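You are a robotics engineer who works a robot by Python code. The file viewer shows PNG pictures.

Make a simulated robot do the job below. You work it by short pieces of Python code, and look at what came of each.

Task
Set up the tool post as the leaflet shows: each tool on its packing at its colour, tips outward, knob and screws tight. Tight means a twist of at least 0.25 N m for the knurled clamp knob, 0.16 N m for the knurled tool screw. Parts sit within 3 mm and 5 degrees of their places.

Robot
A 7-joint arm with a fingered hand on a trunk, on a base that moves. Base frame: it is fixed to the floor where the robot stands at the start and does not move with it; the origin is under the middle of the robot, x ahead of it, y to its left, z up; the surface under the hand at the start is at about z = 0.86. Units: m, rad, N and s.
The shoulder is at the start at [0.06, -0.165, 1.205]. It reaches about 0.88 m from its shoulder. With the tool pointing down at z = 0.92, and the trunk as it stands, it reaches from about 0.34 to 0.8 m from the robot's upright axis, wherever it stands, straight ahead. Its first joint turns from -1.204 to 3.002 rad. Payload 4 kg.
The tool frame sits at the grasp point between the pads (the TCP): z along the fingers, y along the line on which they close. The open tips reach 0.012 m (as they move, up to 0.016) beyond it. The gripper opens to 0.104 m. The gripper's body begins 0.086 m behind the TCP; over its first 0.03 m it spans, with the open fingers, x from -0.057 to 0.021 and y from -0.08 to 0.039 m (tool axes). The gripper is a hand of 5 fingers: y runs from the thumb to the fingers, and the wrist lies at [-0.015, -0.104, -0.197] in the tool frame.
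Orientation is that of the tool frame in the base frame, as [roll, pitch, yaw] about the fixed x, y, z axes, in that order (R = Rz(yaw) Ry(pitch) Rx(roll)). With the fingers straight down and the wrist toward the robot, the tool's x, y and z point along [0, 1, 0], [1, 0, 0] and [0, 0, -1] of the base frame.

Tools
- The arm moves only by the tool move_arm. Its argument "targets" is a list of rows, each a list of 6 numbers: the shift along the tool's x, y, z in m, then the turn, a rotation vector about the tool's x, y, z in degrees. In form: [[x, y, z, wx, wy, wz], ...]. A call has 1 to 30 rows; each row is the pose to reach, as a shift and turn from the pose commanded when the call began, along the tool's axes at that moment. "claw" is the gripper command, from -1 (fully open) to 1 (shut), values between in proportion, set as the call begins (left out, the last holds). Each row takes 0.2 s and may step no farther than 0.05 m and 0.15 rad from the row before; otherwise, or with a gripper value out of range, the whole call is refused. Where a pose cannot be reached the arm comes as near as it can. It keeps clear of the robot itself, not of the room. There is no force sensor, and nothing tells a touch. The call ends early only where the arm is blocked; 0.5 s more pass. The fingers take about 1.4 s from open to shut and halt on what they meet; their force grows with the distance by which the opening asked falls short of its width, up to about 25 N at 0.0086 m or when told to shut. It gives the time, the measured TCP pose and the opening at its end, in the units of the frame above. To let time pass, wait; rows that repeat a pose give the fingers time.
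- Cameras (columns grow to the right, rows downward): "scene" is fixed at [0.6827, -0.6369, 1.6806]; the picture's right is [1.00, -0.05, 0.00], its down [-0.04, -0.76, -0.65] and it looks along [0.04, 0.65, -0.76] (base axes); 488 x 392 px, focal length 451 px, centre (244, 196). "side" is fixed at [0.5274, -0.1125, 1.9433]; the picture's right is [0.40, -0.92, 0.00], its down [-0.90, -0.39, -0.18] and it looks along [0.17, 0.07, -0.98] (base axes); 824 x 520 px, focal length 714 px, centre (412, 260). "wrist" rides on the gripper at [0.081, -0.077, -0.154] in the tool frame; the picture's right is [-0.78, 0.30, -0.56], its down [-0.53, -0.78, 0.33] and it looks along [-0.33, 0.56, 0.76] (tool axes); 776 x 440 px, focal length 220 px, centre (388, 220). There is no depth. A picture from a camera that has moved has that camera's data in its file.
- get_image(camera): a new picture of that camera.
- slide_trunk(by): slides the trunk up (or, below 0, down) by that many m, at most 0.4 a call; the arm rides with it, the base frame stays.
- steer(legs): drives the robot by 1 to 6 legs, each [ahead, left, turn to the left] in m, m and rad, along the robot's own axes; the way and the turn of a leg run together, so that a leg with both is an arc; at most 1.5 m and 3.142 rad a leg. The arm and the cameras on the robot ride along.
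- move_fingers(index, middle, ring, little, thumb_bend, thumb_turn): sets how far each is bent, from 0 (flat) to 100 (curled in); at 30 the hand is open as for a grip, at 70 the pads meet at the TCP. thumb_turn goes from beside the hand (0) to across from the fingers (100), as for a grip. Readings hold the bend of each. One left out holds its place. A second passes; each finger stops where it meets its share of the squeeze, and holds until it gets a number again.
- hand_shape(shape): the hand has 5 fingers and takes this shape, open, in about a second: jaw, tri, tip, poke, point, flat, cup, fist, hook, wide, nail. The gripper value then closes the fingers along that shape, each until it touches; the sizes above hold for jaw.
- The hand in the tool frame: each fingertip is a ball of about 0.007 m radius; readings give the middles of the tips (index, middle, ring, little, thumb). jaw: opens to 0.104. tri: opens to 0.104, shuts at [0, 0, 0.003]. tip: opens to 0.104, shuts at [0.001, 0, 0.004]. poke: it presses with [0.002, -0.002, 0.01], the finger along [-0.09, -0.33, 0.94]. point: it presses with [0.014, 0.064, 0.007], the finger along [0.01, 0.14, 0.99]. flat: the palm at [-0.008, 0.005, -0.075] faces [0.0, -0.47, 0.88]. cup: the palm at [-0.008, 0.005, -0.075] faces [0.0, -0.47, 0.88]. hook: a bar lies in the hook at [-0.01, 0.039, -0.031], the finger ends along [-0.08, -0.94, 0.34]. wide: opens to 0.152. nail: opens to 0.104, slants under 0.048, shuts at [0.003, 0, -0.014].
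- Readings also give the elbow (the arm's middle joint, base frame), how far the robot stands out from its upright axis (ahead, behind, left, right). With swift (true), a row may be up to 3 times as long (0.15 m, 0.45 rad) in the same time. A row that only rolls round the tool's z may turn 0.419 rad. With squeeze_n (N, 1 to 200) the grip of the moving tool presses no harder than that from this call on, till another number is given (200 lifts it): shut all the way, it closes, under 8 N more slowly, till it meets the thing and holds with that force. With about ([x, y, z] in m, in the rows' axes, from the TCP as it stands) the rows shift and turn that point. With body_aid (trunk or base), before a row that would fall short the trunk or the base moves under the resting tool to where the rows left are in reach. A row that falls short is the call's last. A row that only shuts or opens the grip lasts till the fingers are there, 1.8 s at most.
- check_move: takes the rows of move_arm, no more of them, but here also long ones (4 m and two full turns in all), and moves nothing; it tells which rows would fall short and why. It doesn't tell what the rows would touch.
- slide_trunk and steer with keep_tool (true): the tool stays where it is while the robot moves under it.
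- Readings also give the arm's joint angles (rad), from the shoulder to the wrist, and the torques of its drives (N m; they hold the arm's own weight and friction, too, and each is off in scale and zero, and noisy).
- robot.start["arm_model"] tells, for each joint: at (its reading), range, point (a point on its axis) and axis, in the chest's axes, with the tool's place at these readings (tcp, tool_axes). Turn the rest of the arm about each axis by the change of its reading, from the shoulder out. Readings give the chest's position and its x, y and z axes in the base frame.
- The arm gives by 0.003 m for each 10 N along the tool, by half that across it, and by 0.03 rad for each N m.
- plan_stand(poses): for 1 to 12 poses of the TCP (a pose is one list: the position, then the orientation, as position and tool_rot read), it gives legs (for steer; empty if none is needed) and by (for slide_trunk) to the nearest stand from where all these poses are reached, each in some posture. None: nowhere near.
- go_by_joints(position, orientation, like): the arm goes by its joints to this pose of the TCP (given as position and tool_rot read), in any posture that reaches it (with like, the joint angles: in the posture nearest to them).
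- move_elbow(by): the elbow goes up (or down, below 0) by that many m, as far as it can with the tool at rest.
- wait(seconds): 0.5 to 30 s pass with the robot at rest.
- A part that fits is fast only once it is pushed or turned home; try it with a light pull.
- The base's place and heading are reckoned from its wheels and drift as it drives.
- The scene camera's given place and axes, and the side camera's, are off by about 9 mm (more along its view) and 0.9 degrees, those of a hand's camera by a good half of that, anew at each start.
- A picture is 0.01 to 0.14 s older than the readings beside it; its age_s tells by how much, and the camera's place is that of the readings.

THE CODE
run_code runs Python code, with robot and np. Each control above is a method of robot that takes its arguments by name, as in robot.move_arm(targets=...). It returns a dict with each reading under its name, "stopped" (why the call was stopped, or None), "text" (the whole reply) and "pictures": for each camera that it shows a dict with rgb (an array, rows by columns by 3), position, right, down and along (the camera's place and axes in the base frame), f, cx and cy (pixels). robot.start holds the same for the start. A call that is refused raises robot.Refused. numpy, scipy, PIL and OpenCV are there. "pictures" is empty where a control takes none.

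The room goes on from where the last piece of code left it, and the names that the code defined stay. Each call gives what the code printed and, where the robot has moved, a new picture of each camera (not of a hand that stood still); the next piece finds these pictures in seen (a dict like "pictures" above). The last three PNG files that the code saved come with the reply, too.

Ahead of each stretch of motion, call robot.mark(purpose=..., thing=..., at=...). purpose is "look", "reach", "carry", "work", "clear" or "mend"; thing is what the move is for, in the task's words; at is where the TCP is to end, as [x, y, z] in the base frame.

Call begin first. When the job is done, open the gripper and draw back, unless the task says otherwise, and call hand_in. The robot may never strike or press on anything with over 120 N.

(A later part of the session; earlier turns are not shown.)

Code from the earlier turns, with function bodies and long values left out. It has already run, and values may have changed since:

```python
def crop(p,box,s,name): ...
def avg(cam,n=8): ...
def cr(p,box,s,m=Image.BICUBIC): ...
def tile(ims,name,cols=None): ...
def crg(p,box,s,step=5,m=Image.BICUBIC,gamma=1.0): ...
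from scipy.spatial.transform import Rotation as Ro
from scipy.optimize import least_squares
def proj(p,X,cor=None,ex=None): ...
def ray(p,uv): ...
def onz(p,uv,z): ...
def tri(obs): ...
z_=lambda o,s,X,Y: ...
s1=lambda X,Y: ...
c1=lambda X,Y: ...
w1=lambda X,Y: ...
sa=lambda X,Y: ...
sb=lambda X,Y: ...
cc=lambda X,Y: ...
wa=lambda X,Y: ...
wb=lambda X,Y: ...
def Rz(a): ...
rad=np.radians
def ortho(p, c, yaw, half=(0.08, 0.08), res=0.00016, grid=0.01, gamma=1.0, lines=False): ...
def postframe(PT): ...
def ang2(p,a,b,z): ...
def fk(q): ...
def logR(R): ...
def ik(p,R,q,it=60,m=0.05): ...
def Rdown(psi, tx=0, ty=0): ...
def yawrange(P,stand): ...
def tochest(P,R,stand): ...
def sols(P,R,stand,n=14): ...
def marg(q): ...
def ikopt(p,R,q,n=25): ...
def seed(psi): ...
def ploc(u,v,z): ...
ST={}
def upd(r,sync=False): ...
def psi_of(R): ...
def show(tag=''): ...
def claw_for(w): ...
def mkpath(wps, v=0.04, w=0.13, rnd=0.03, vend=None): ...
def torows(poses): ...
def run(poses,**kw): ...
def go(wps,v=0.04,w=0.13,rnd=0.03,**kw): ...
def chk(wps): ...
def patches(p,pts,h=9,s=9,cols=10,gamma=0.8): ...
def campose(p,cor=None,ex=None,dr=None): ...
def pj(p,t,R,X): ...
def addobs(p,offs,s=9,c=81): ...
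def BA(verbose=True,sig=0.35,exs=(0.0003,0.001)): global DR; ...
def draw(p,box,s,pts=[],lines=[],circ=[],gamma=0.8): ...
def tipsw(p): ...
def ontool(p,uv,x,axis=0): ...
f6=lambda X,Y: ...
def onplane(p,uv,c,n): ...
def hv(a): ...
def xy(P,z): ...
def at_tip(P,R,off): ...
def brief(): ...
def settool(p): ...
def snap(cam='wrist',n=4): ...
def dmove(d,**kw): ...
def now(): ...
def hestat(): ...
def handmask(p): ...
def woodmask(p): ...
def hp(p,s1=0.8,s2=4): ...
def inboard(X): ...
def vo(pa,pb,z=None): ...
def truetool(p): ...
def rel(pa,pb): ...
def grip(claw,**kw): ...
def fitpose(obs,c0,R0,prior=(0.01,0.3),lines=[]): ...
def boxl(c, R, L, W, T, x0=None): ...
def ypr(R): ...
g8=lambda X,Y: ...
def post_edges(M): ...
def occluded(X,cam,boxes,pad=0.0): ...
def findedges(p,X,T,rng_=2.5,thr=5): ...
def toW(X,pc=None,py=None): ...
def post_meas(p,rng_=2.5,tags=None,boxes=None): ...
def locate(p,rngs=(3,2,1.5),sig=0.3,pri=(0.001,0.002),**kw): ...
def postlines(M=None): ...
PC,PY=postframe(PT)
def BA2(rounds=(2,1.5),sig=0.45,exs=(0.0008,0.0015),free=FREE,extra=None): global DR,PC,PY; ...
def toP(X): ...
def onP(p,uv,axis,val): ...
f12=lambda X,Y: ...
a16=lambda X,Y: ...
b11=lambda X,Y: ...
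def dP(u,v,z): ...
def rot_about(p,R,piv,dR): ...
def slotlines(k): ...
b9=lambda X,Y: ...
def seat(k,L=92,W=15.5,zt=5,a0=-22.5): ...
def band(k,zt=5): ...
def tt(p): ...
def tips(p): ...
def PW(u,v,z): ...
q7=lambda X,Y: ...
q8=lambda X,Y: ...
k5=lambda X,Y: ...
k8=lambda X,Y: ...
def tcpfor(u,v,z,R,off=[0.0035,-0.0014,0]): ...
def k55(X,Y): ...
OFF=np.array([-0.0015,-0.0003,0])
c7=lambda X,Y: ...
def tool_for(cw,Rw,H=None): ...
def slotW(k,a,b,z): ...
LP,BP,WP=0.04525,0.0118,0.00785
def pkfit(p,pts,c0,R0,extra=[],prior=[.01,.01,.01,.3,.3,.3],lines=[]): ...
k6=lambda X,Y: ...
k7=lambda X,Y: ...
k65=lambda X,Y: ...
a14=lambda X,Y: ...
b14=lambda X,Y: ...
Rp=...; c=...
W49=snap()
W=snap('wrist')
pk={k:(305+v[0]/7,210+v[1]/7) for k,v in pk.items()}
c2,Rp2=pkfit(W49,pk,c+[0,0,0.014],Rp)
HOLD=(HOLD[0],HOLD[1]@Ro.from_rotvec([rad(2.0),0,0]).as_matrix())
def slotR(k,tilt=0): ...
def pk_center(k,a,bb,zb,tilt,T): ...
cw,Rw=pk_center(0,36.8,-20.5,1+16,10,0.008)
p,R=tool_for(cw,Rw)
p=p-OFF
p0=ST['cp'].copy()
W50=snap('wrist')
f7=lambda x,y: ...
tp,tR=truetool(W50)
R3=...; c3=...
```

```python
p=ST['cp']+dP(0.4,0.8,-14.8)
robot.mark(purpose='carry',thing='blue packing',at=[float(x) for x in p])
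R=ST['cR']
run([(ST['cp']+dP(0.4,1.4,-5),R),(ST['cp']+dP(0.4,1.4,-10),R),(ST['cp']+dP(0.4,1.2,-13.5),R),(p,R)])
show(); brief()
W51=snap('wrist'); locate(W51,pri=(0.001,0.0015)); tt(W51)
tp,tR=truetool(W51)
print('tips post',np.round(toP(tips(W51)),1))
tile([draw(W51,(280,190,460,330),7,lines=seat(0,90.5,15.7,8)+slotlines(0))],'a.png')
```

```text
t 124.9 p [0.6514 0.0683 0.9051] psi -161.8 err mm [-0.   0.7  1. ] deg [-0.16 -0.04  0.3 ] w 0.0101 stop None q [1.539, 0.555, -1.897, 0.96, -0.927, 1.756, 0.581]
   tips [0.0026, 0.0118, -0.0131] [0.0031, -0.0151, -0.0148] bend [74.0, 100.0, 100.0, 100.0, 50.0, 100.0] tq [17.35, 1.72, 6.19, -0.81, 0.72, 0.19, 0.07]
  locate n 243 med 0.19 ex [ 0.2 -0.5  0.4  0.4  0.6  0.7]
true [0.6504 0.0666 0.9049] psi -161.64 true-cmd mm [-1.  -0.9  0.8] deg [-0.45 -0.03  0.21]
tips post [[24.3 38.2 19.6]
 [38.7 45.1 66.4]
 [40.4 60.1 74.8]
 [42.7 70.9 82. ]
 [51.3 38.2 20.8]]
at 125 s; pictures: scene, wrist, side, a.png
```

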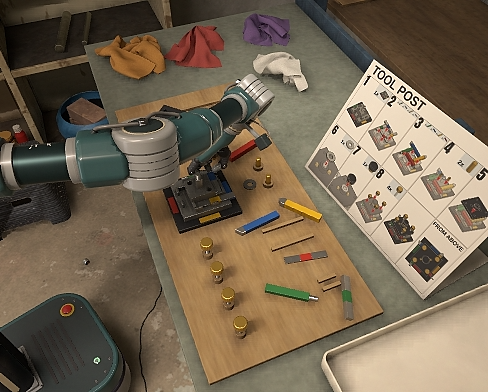

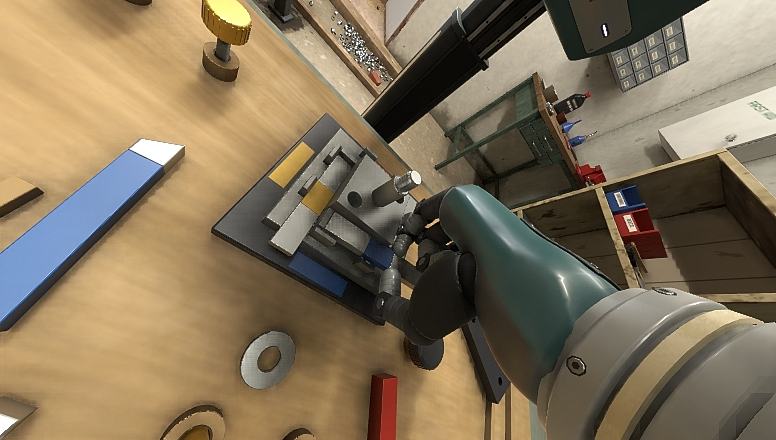

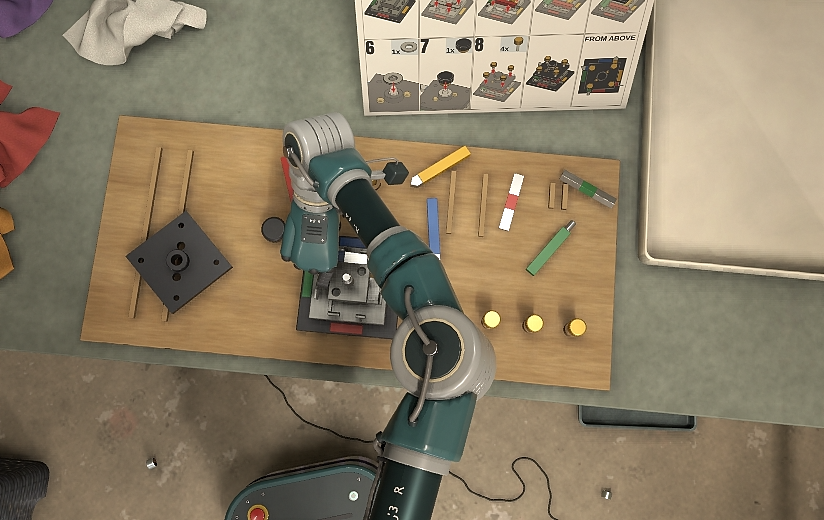

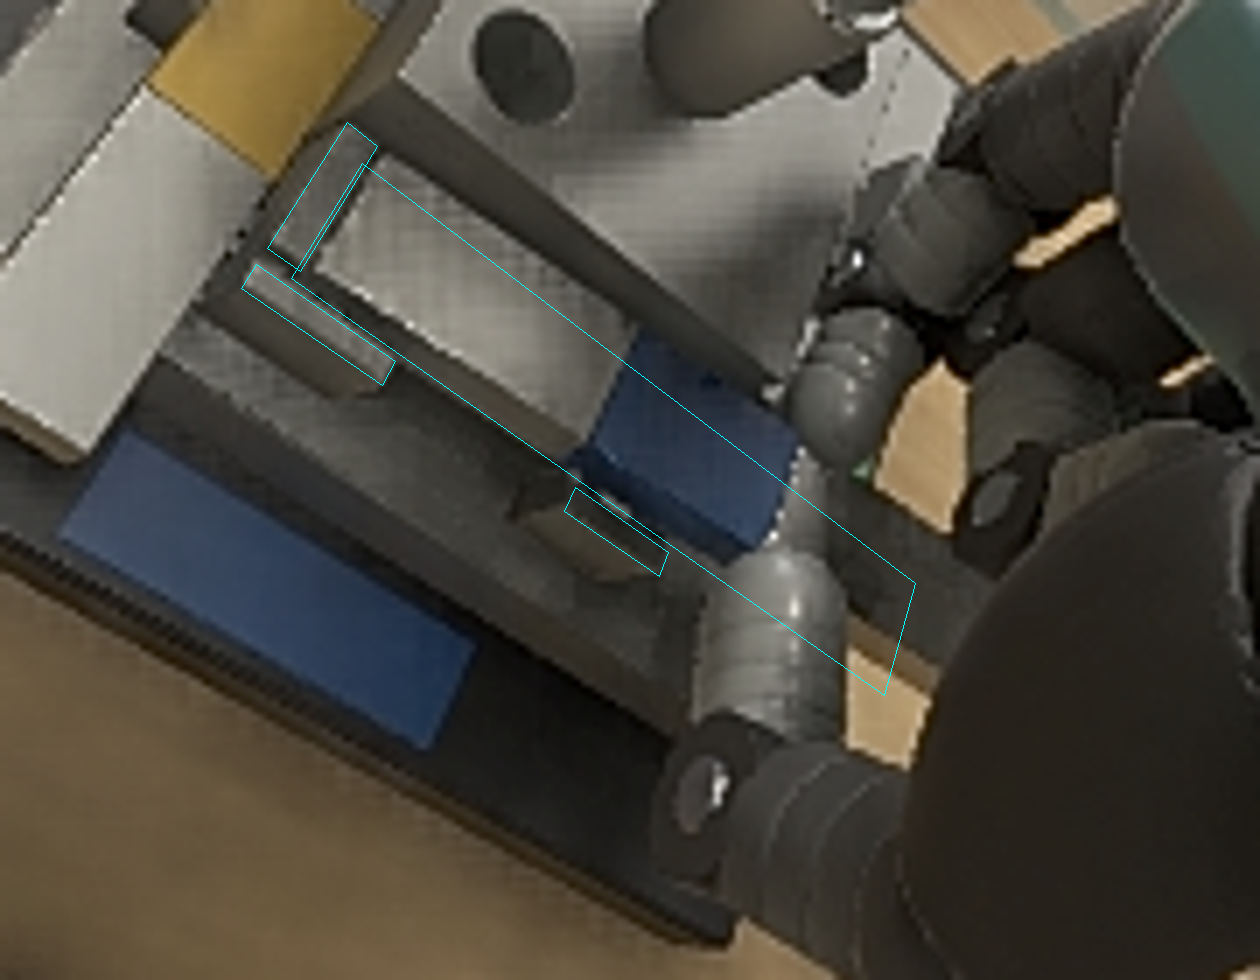

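```python
c4,R4=pkfit(W51,{'bL':f7(386,154),'bR':f7(314,267),'1L':f7(639,327),'1R':f7(586,442),'2L':f7(803,439)},tp+tR@HOLD[0],tR@HOLD[1],prior=[.002,.002,.001,.05,.06,.05])
print('bottom butt',toP(c4+R4@[-LP,0,-0.008]))
for z in (8,10,12): print(z,onP(W51,f7(386,154),2,z),onP(W51,f7(314,267),2,z))
tile([crg(W51,(310,200,380,260),14,gamma=0.7)],'a.png')
```

```text
res [ 0.1  0.1 -0.1 -0.   0.1 -0.  -0.1  0.1 -0.  -0.1] sd mm [0.5 0.2 0.7] deg [1.6 1.2 0.6]
  centre [37.2 22.7 18.7] ypr [105.21  -8.91  -0.84] butt [ 35.9 -22.   11.7] tail [38.5 67.4 25.7] | tool: centre [ 18.4  -0.7 -14.2] axis [-0.998 -0.052 -0.04 ]
bottom butt [ 36.0936 -20.7367   3.8077]
8 [ 25.8558 -20.8935   8.    ] [ 41.8154 -21.1773   8.    ]
10 [ 27.1044 -21.4021  10.    ] [ 42.8391 -21.682   10.    ]
12 [ 28.353  -21.9108  12.    ] [ 43.8628 -22.1866  12.    ]
at 125 s; pictures: a.png
```

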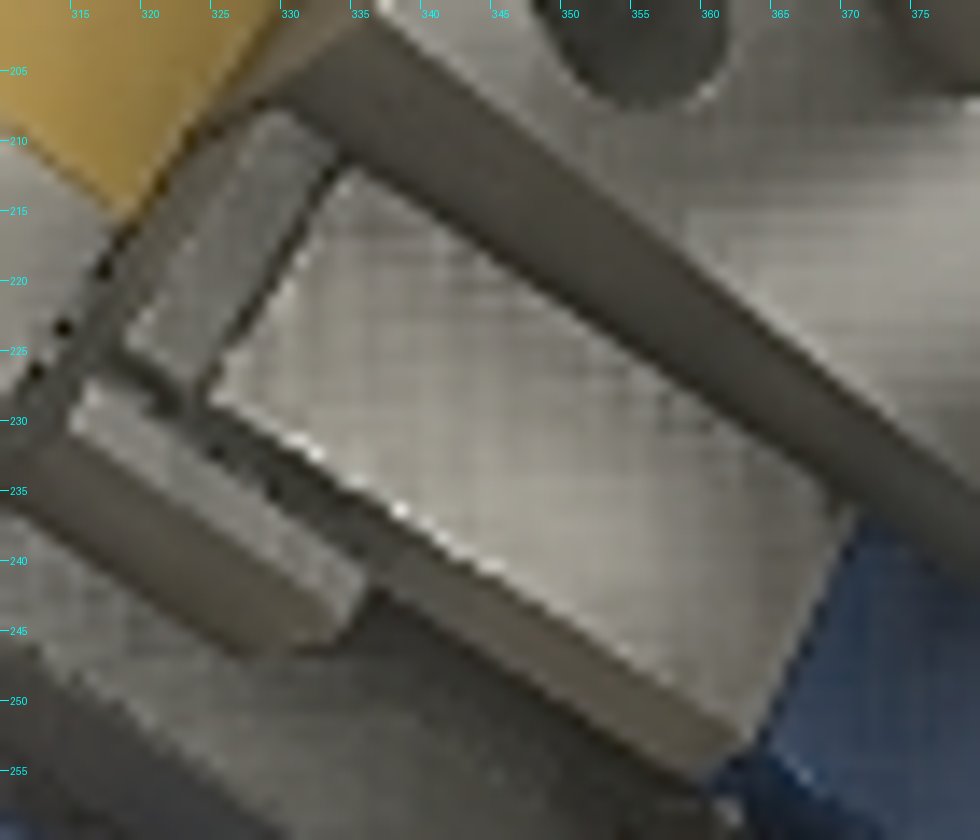

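```python
R=ST['cR']; p=ST['cp']+dP(-1.0,-0.2,-0.3)
run([(p,R)])
robot.mark(purpose='clear',thing='blue packing',at=[float(x) for x in p+dP(0,6,25)])
run([(p,R),(p,R),(p+dP(0,2,8),R),(p+dP(0,6,25),R)],claw=claw_for(0.028))
show(); brief()
W52=snap('wrist'); locate(W52,pri=(0.001,0.0015)); tt(W52)
tile([draw(W52,(280,190,460,330),7,lines=seat(0,90.5,15.7,8)+slotlines(0))],'a.png')
```

```text
t 127.5 p [0.6493 0.0732 0.9286] psi -161.8 err mm [ 0.5  0.4 -0.2] deg [-0.21 -0.1   0.3 ] w 0.0277 stop None q [1.578, 0.562, -1.883, 0.986, -0.916, 1.782, 0.616]
   tips [0.0024, 0.021, -0.0141] [0.0026, -0.0219, -0.0145] bend [71.0, 93.0, 95.0, 96.0, 50.0, 100.0] tq [16.68, 0.52, 6.79, -1.23, 1.02, 0.51, -0.04]
  locate n 237 med 0.16 ex [-0.7 -0.7 -0.4  1.6  0.9  0.4]
true [0.6484 0.0713 0.9287] psi -161.68 true-cmd mm [-0.4 -1.5 -0.1] deg [-0.35 -0.11  0.23]
at 127 s; pictures: scene, wrist, side, a.png
```

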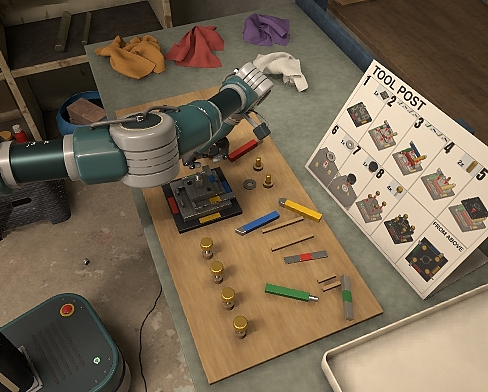

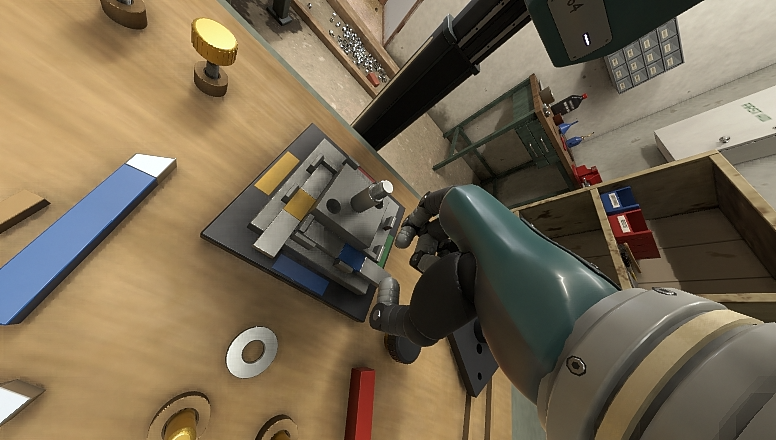

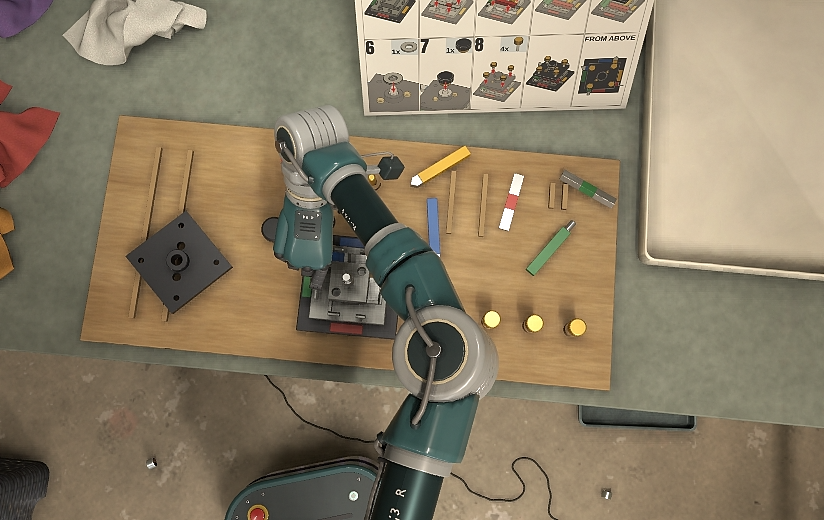

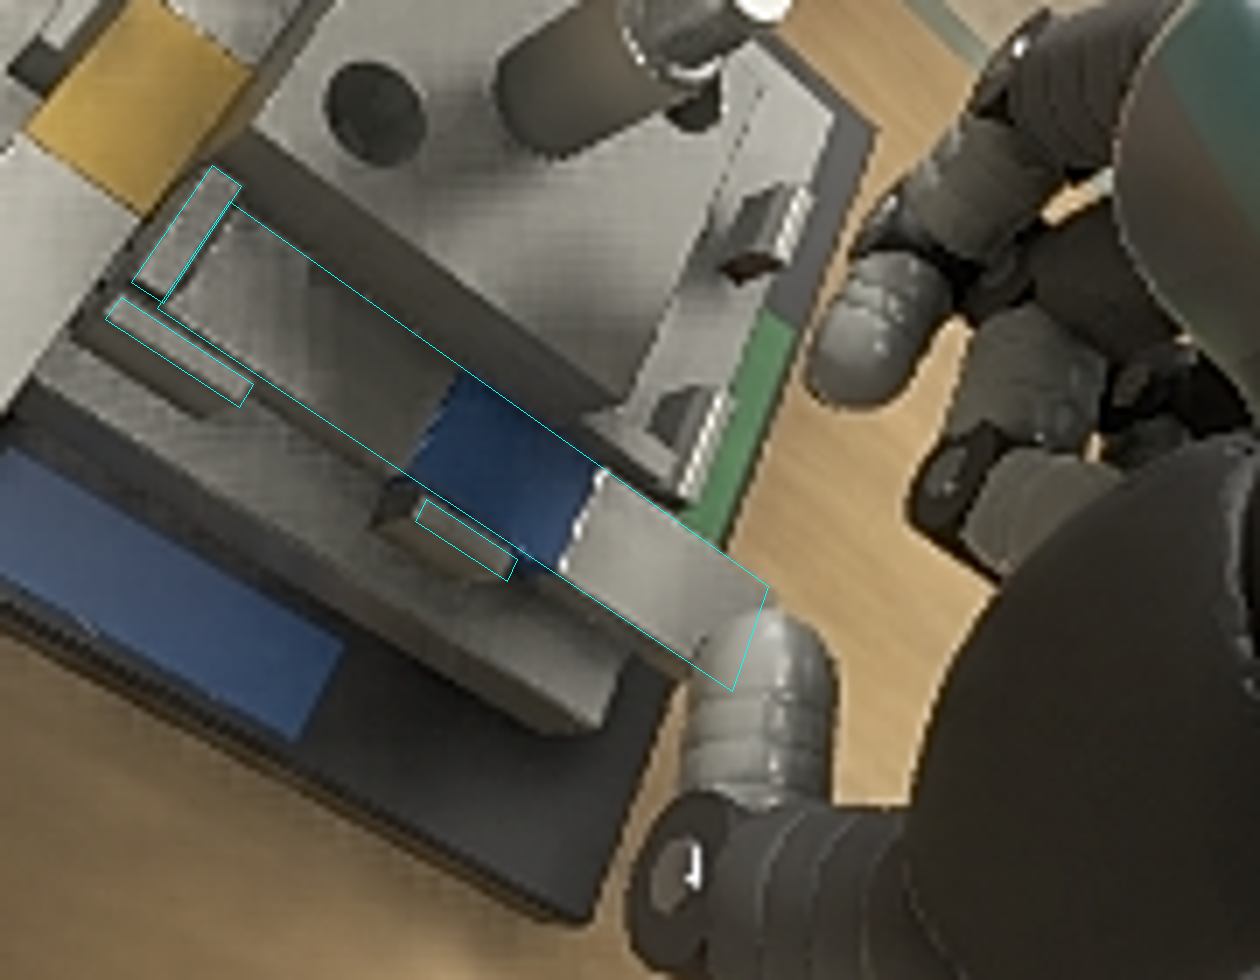

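```python
S=snap('side',8); C=snap('scene',8)
tile([crg(S,(535,155,635,235),10,gamma=0.9),crg(C,(300,255,380,335),10,gamma=0.9)],'a.png')
tile([crg(S,(430,155,540,250),9,gamma=0.9),crg(C,(250,205,345,290),10,gamma=0.9)],'b.png')
```

```text
at 127 s; pictures: a.png, b.png
```

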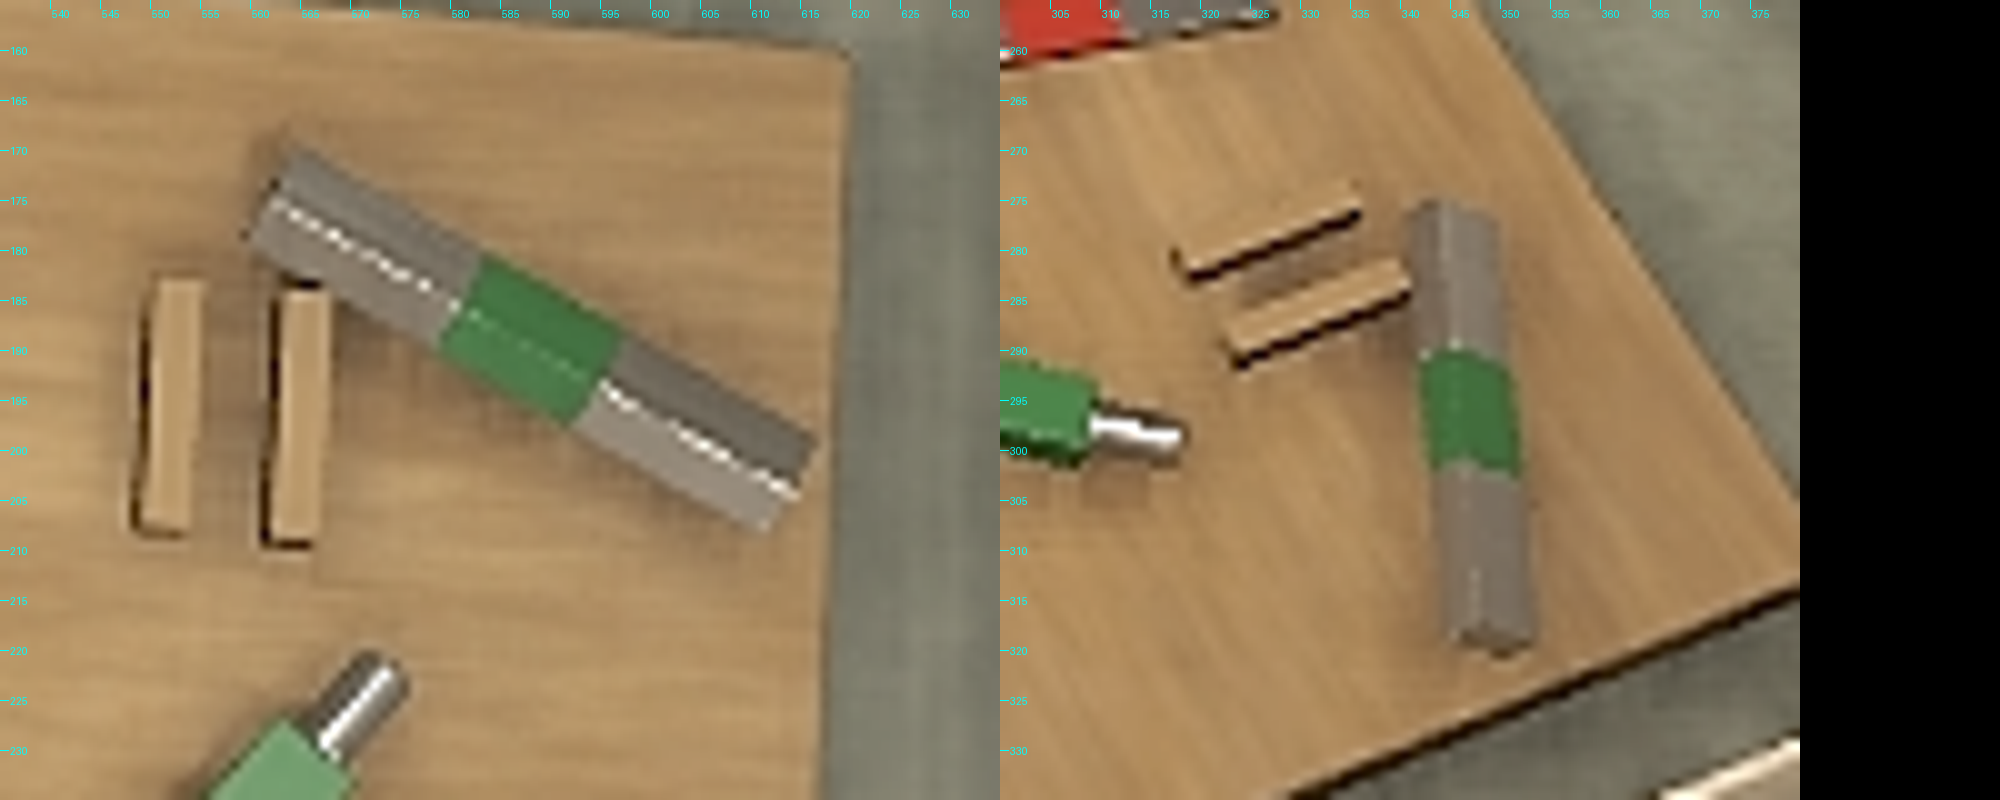

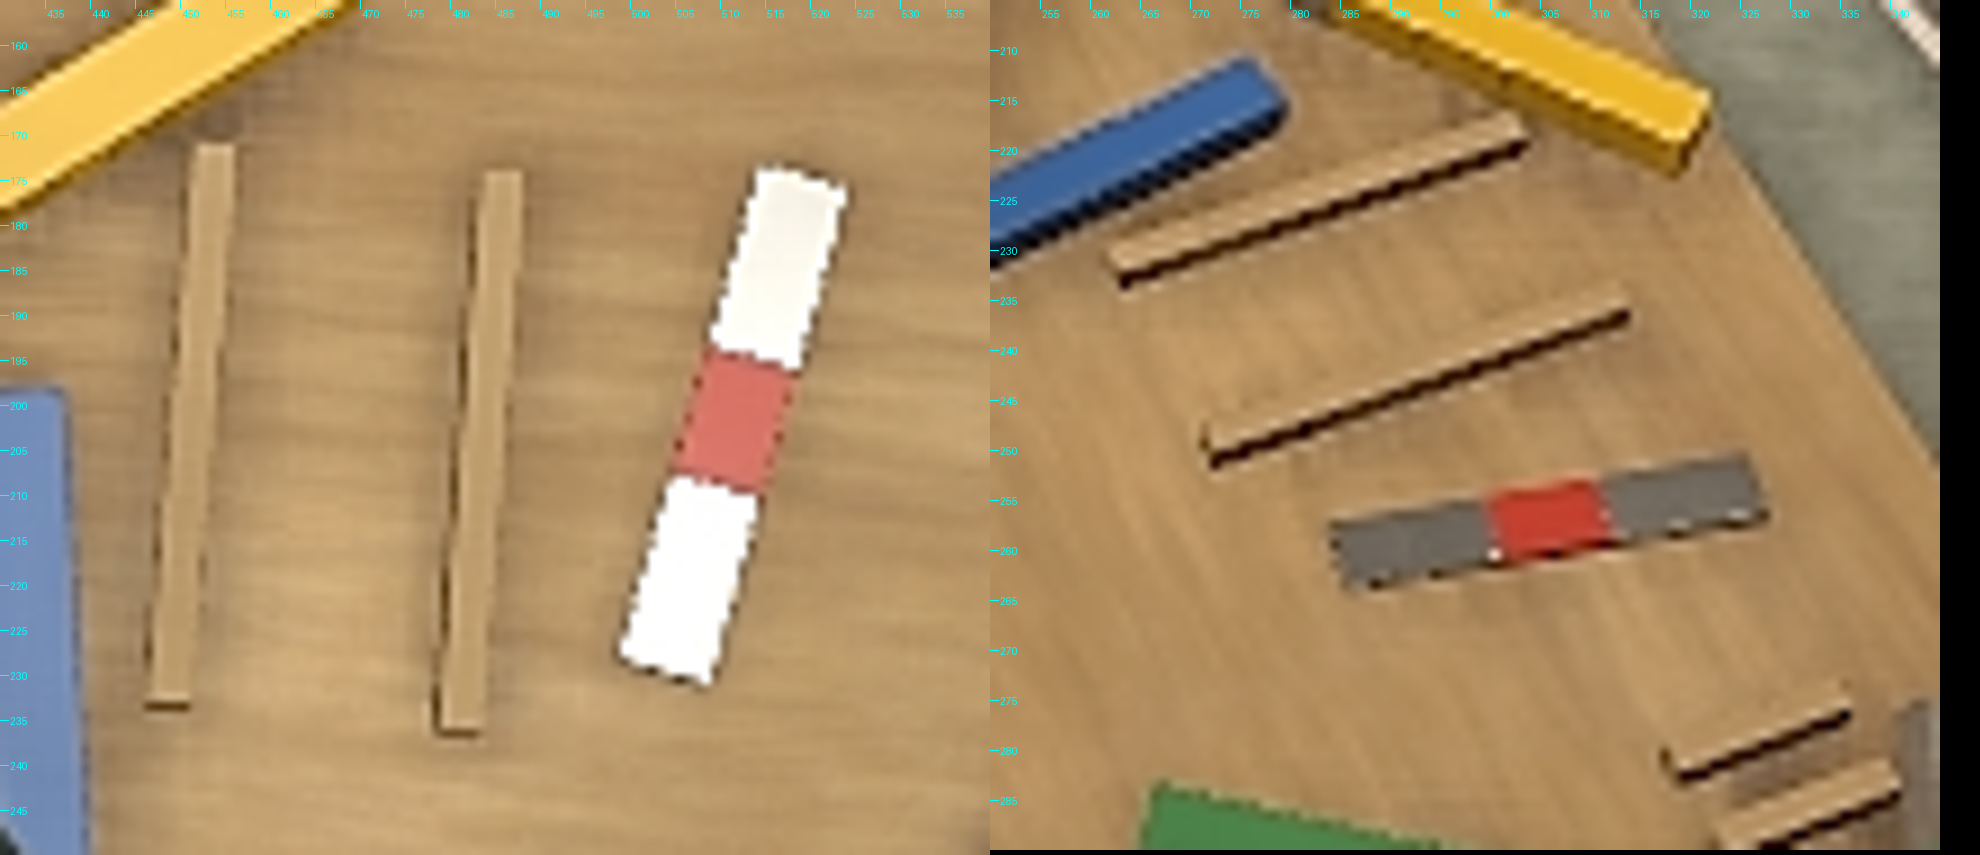

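```python
fs=lambda x,y:(535+x/10,155+y/10); fc=lambda x,y:(300+(x-1000)/10,255+y/10)
# bar x: toward the -y end (tail); origin middle of top face; +y of bar = left of x (toward +x world)
TG=0.010
obs=[(S,[-LP,-WP,0],fs(274,200)),(S,[LP,-WP,0],fs(798,495)),(S,[-LP,WP,0],fs(298,143)),(S,[LP,WP,0],fs(819,437)),(S,[-LP,-WP,-TG],fs(246,243)),(S,[LP,-WP,-TG],fs(767,537)),
 (S,[-BP,-WP,0],fs(462,306)),(S,[BP,-WP,0],fs(598,382)),(S,[-BP,WP,0],fs(486,250)),(S,[BP,WP,0],fs(622,327)),
 (C,[-LP,-WP,0],fc(1442,198)),(C,[LP,-WP,0],fc(1478,622)),(C,[-LP,WP,0],fc(1494,215)),(C,[LP,WP,0],fc(1537,640)),(C,[LP,WP,-TG],fc(1507,661)),(C,[LP,-WP,-TG],fc(1447,640)),(C,[-BP,-WP,0],fc(1457,345)),(C,[BP,-WP,0],fc(1466,461))]
R0=Rz(rad(-98))@Ro.from_rotvec([rad(-35),0,0]).as_matrix()
cg,Rg=fitpose(obs,np.array([0.901,-0.2645,0.885]),R0)
print(cg,toP(cg),ypr(Rg))
for s in (-1,1):
    print([np.round(toP(cg+Rg@[s*LP,y,z]),1) for y,z in ((-WP,0),(WP,0),(WP,-TG),(-WP,-TG))])
print('rail corner',toP(tri([(S,fs(332,291)),(C,fc(1411,286))])[0]) if False else '')
for nm,a,b in (('rail2 corner',fs(332,291),fc(1410,285)),('rail2 near',fs(317,538),fc(1233,353))):
    print(nm,onP(S,a,2,-17.5),onP(C,b,2,-17.5))
tile([crg(S,(600,200,700,300),8),crg(C,(300,310,400,392),8)],'a.png')
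```

```text
  res [-0.2  0.  -0.5  0.   0.2  0.4 -0.3  0.2 -0.3  0.3 -0.7  0.2  0.2  0.3  0.1  0.4  0.4  0.4  0.3  0.3  0.1 -0.6  0.7 -0.2  0.7  0.2  1.   0.4  0.1  0.  -0.
 -0.2  0.1 -0.2  0.3 -0.6] sd mm [0.2 0.2 0.6] deg [1.4 0.5 0.6]
[ 0.9065 -0.2639  0.8874] [ 185.0115 -347.989   -10.6941] [-98.61   0.41 -34.08]
[array([ 198.6, -304.4,   -6. ]), array([ 210.4, -309.9,  -14.8]), array([ 205.3, -307.4,  -23. ]), array([ 193.6, -301.9,  -14.3])]
[array([ 159.7, -386.1,   -6.6]), array([ 171.4, -391.6,  -15.4]), array([ 166.4, -389.1,  -23.7]), array([ 154.6, -383.6,  -14.9])]
rail corner 
rail2 corner [ 188.6188 -316.6139  -17.5   ] [ 186.9583 -315.1687  -17.5   ]
rail2 near [ 149.1907 -316.4946  -17.5   ] [ 147.264  -315.0579  -17.5   ]
at 127 s; pictures: a.png
```

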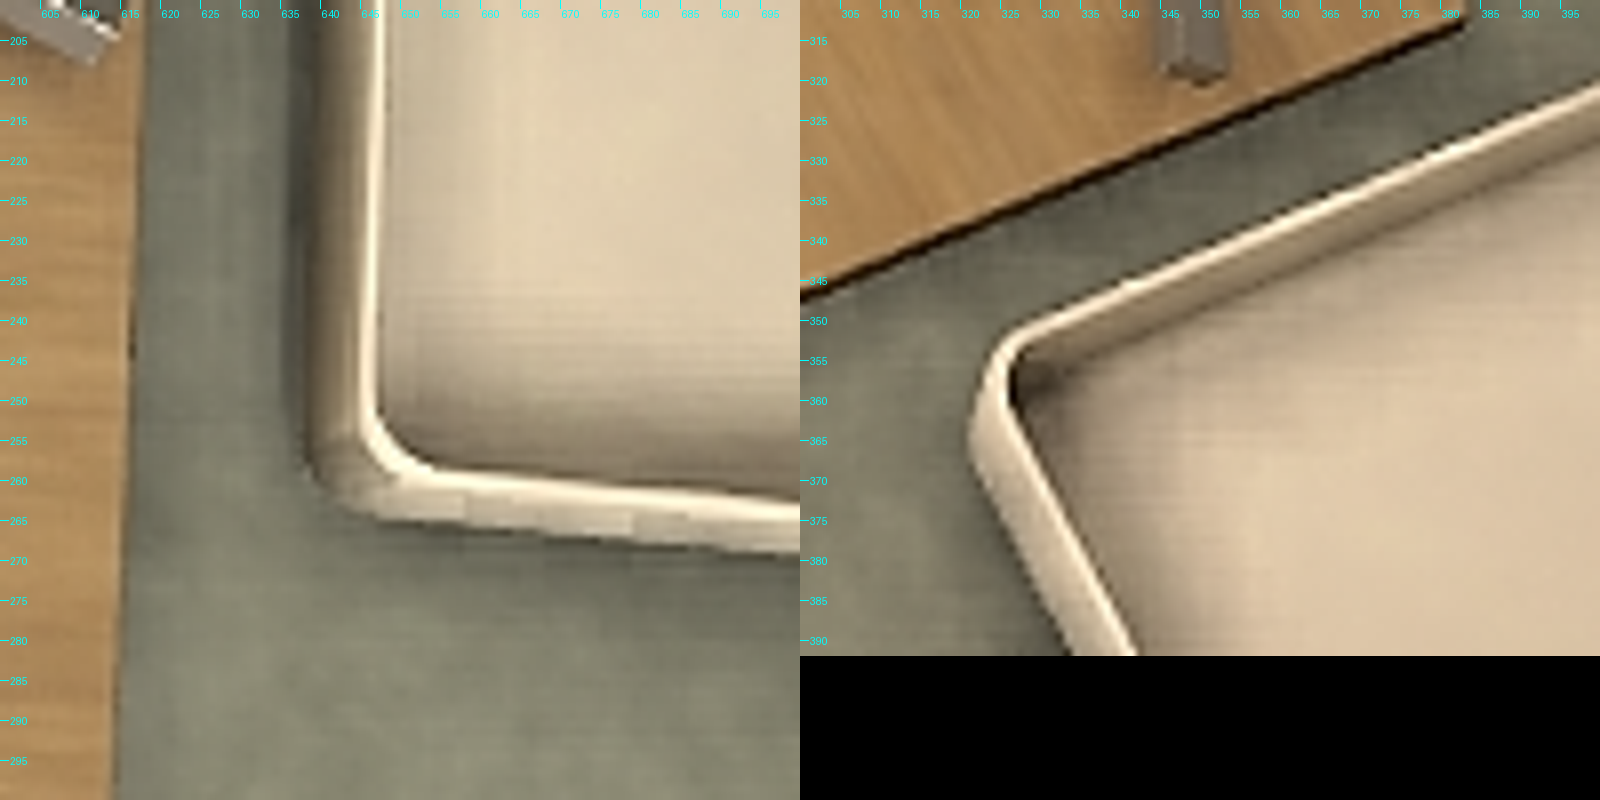

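```python
print('tray rim',toP(tri([(S,(648.5,257)),(C,(324,357))])),'leaflet corners',toP(onz(S,(626,108),0.862)),toP(onz(S,(365,116),0.862)))
d=Rg[:,0].copy(); d[2]=0; d/=np.linalg.norm(d); rt=np.array([-d[1],d[0],0])
endc=cg+Rg@[-LP,0,-TG/2]
R=Rdown(-8.6); print(d,rt,R[:,1])
thumb=np.array([0.0026,-0.0219,-0.0145])
P=endc-d*0.013+rt*0.0025
p=at_tip(P,R,thumb)-OFF; p[2]=0.867+0.022
print(p,toP(p))
robot.mark(purpose='reach',thing='green packing',at=[float(x) for x in p])
p0=ST['cp'].copy()
path=mkpath([(p0+dP(10,5,50),Rdown(-152)),(PW(150,-200,70),Rdown(-40)),(p+[0,0,0.025],R),(p,R)],v=0.045,w=0.145,rnd=0.03)
print(len(path))
ok=run(path); show(); brief()
W53=snap('wrist')
tile([draw(W53,(320,200,500,340),7,lines=boxl(cg,Rg,2*LP,2*WP,TG))],'a.png')
```

```text
tray rim [  79.8876 -437.4124    3.1471] leaflet corners [ 328.9457 -405.4895  -36.1307] [276.9433   9.6786 -36.1307]
[-0.1498 -0.9887  0.    ] [ 0.9887 -0.1498  0.    ] [ 0.9888 -0.1495  0.    ]
[ 0.9377 -0.2118  0.889 ] [ 229.9904 -307.1648   -9.1307]
21
 t 132.7 p [ 0.9371 -0.211   0.8898] psi -8.6 err mm [-0.6  0.8  0.8] deg [-0.21 -0.23  0.04] w 0.0277 stop None q [1.546, 1.009, -2.023, 0.852, -1.756, 0.689, -2.318]
   tips [0.0024, 0.021, -0.0141] [0.0026, -0.0219, -0.0145] bend [71.0, 93.0, 95.0, 96.0, 50.0, 100.0] tq [14.44, 2.11, 5.66, -1.87, -0.06, -0.5, 0.11]
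at 133 s; pictures: scene, wrist, side, a.png
```

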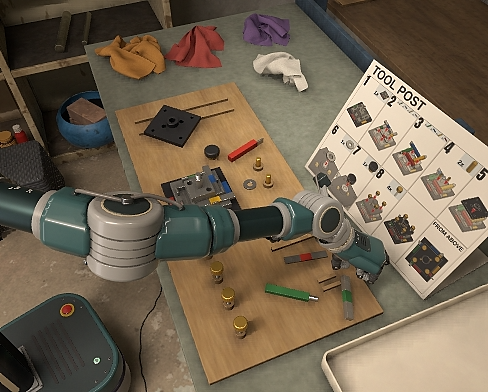

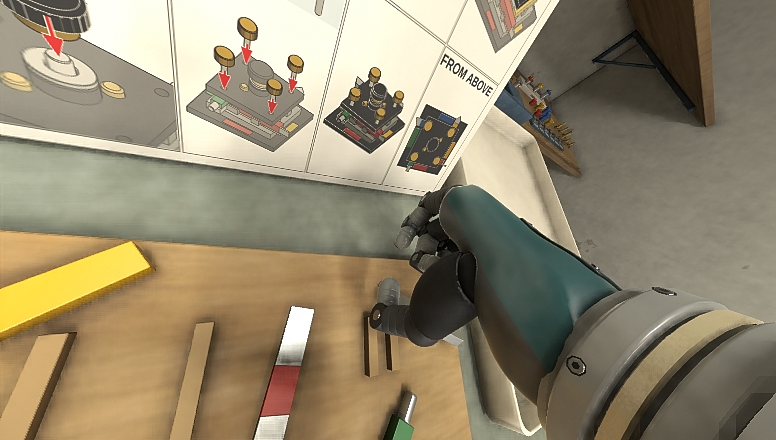

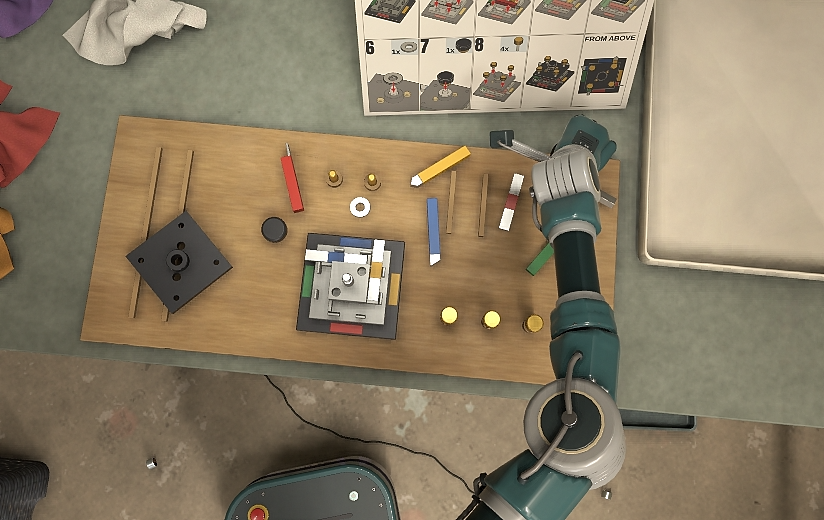

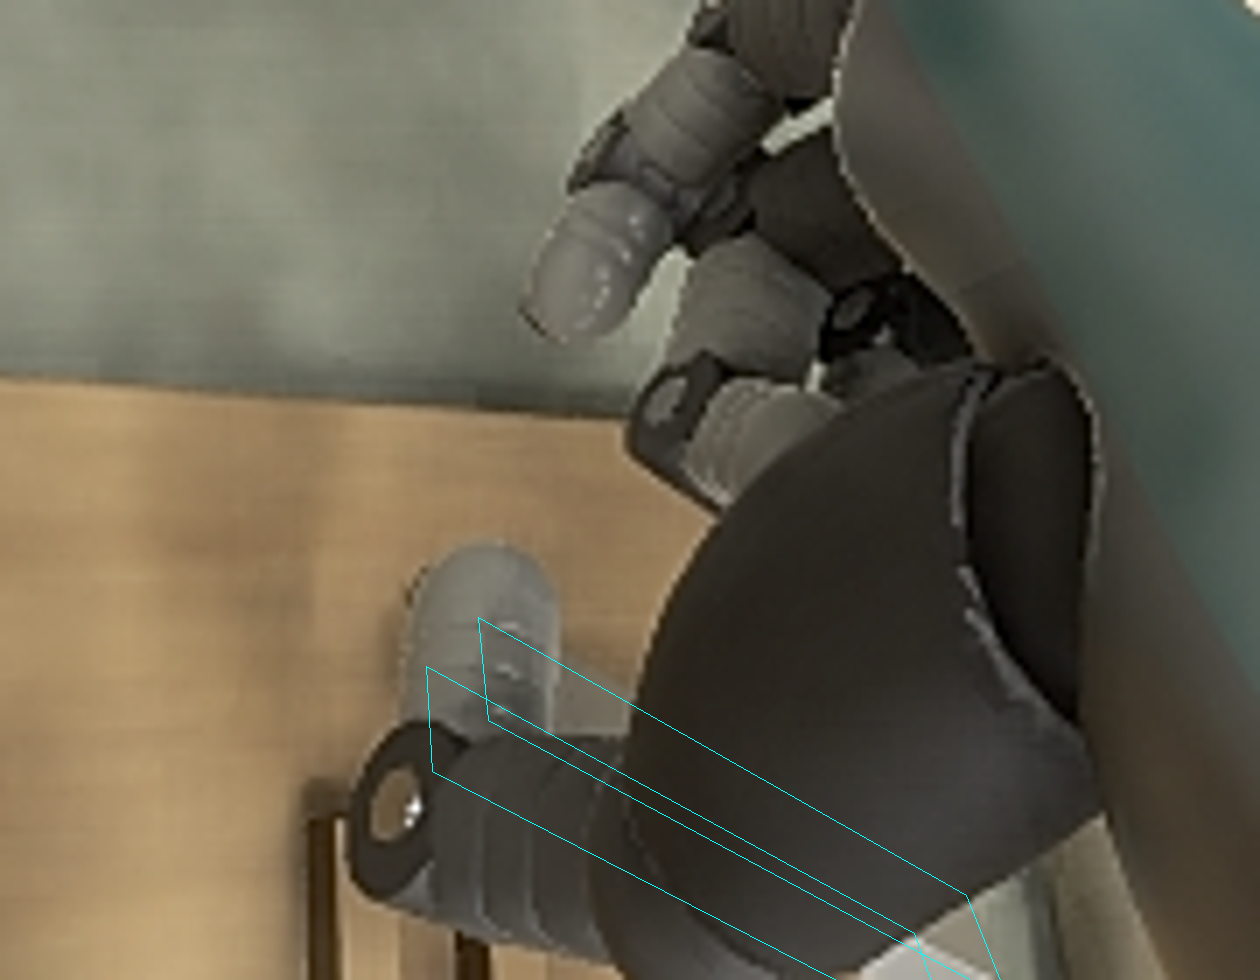

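```python
gs=lambda x,y:(430+x/9,155+y/9); gc=lambda x,y:(250+(x-990)/10,205+y/10)
obs=[(S,[LP,WP,0],gs(758,165)),(S,[LP,-WP,0],gs(849,190)),(S,[-LP,WP,0],gs(618,657)),(S,[-LP,-WP,0],gs(710,685)),(S,[BP,WP,0],gs(708,343)),(S,[BP,-WP,0],gs(799,370)),(S,[-BP,WP,0],gs(668,476)),(S,[-BP,-WP,0],gs(760,498)),
(C,[LP,WP,0],gc(1745,452)),(C,[LP,-WP,0],gc(1768,512)),(C,[-LP,WP,0],gc(1327,523)),(C,[-LP,-WP,0],gc(1345,587))]
cr_,Rr=fitpose(obs,PW(153,-228,-21),Rz(PY+rad(-10)),prior=[.01,.01,.01,.01,.01,.3])
print(toP(cr_),ypr(Rr))
rails=[[PW(148,-316,-17),PW(188,-316,-17),PW(188,-308,-17),PW(148,-308,-17),PW(148,-316,-17)]]
tile([draw(W53,(240,280,480,440),6,lines=boxl(cr_,Rr,2*LP,2*WP,0.003)[:1]+boxl(cr_,Rr,2*BP,2*WP,0.003)[:1]+boxl(cg,Rg,2*LP,2*WP,TG)+rails)],'a.png')
```

```text
res [ 0.1  0.2 -0.3  0.2  0.1  0.1 -0.2 -0.1 -0.   0.4 -0.3  0.2  0.4 -0.1 -0.   0.3  0.3 -0.2  0.3  0.   0.3 -0.2  0.4 -0.2] sd mm [0.3 0.2 0.8] deg [0.6 0.5 0.3]
[ 152.776  -231.7065  -20.2198] [ 5.61 -0.22 -0.05]
at 133 s; pictures: a.png
```

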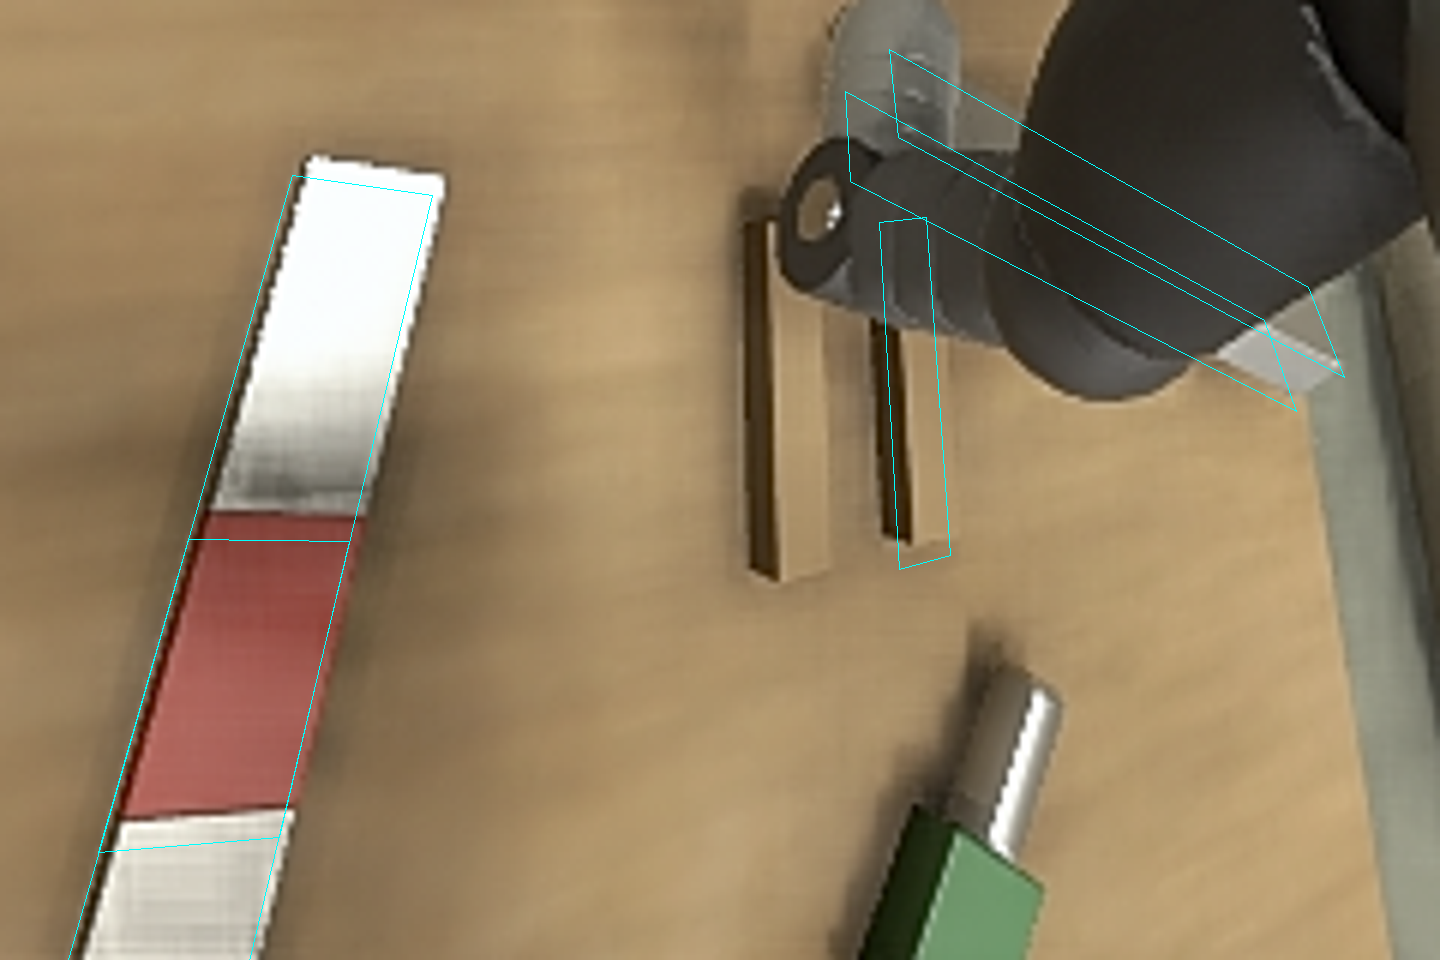

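```python
def register(p,obs,pri=(0.003,0.003),sig=0.5):
    X=np.array([o[0] for o in obs]); uv=np.array([o[1] for o in obs])
    f=lambda e:np.r_[((proj(p,X,ex=e)-uv)/sig).ravel(),e/np.repeat(pri,3)]
    s=least_squares(f,np.zeros(6),x_scale=0.001); p['ex']=s.x
    print('  reg res',np.round(s.fun[:-6]*sig,1),'ex',np.round(s.x*1000,1))
h=lambda x,y:(240+x/6,280+y/6)
B=lambda c,R,X:c+R@np.array(X,float)
register(W53,[(B(cr_,Rr,[LP,WP,0]),h(309,155)),(B(cr_,Rr,[LP,-WP,0]),h(446,176)),(B(cr_,Rr,[BP,WP,0]),h(213,511)),(B(cr_,Rr,[BP,-WP,0]),h(368,516)),(B(cr_,Rr,[-BP,WP,0]),h(121,820)),(B(cr_,Rr,[-BP,-WP,0]),h(295,809)),
 (PW(148,-308,-17),h(912,546)),(B(cg,Rg,[LP,-WP,0]),h(1342,368)),(B(cg,Rg,[LP,-WP,-TG]),h(1293,394))])
tt(W53)
tw=tips(W53)[4]; print('thumb',toP(tw),'along',(tw-endc)@d*1000,'right',(tw-endc)@rt*1000)
```

```text
reg res [ 0.1  0.2  0.2  0.1 -0.7  0.3 -0.2  0.1  0.1 -0.2  0.5 -0.6 -1.   0.4  0.4 -0.9  0.7  0.4] ex [-1.5  1.3 -2.1  0.4  2.5 -1.7]
true [ 0.9333 -0.2112  0.89  ] psi -8.63 true-cmd mm [-4.4  0.6  1. ] deg [-0.31 -0.42  0.03]
thumb [ 207.2482 -293.4272    6.2404] along -13.541931404476244 right -0.601521585850698
at 133 s; pictures: none, as the robot has not moved
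```

```python
print('middle DIP',ontool(W53,(415,258),-0.009),'idx',ontool(W53,(404,238),0.0024))
R=ST['cR']; p0=ST['cp']+rt*0.0021+[0,0,-0.0172]
p1=p0+d*0.026+rt*0.002
robot.mark(purpose='work',thing='green packing',at=[float(x) for x in p1])
run([(ST['cp']+rt*0.002+[0,0,-0.010],R),(p0+d*0.001,R),(p0+d*0.007,R),(p0+d*0.013+rt*0.0005,R),(p0+d*0.019+rt*0.001,R),(p0+d*0.0235+rt*0.002,R),(p1,R)])
show(); brief()
W54=snap('wrist'); S=snap('side'); C=snap('scene')
tile([crg(C,(310,255,390,345),9),crg(W54,(340,240,480,380),6)],'a.png')
```

```text
middle DIP [-0.009   0.0065 -0.0215] idx [ 0.0024  0.0216 -0.0143]
 t 134.8 p [ 0.9388 -0.2379  0.8723] psi -8.6 err mm [0.9 0.2 0.5] deg [-0.21 -0.23  0.04] w 0.0276 stop None q [1.487, 1.023, -1.997, 0.792, -1.7, 0.641, -2.4]
   tips [0.0024, 0.021, -0.0141] [0.0026, -0.0219, -0.0145] bend [71.0, 93.0, 95.0, 96.0, 50.0, 100.0] tq [13.38, 3.3, 5.04, -2.26, 0.08, -0.26, -0.07]
at 135 s; pictures: scene, wrist, side, a.png
```

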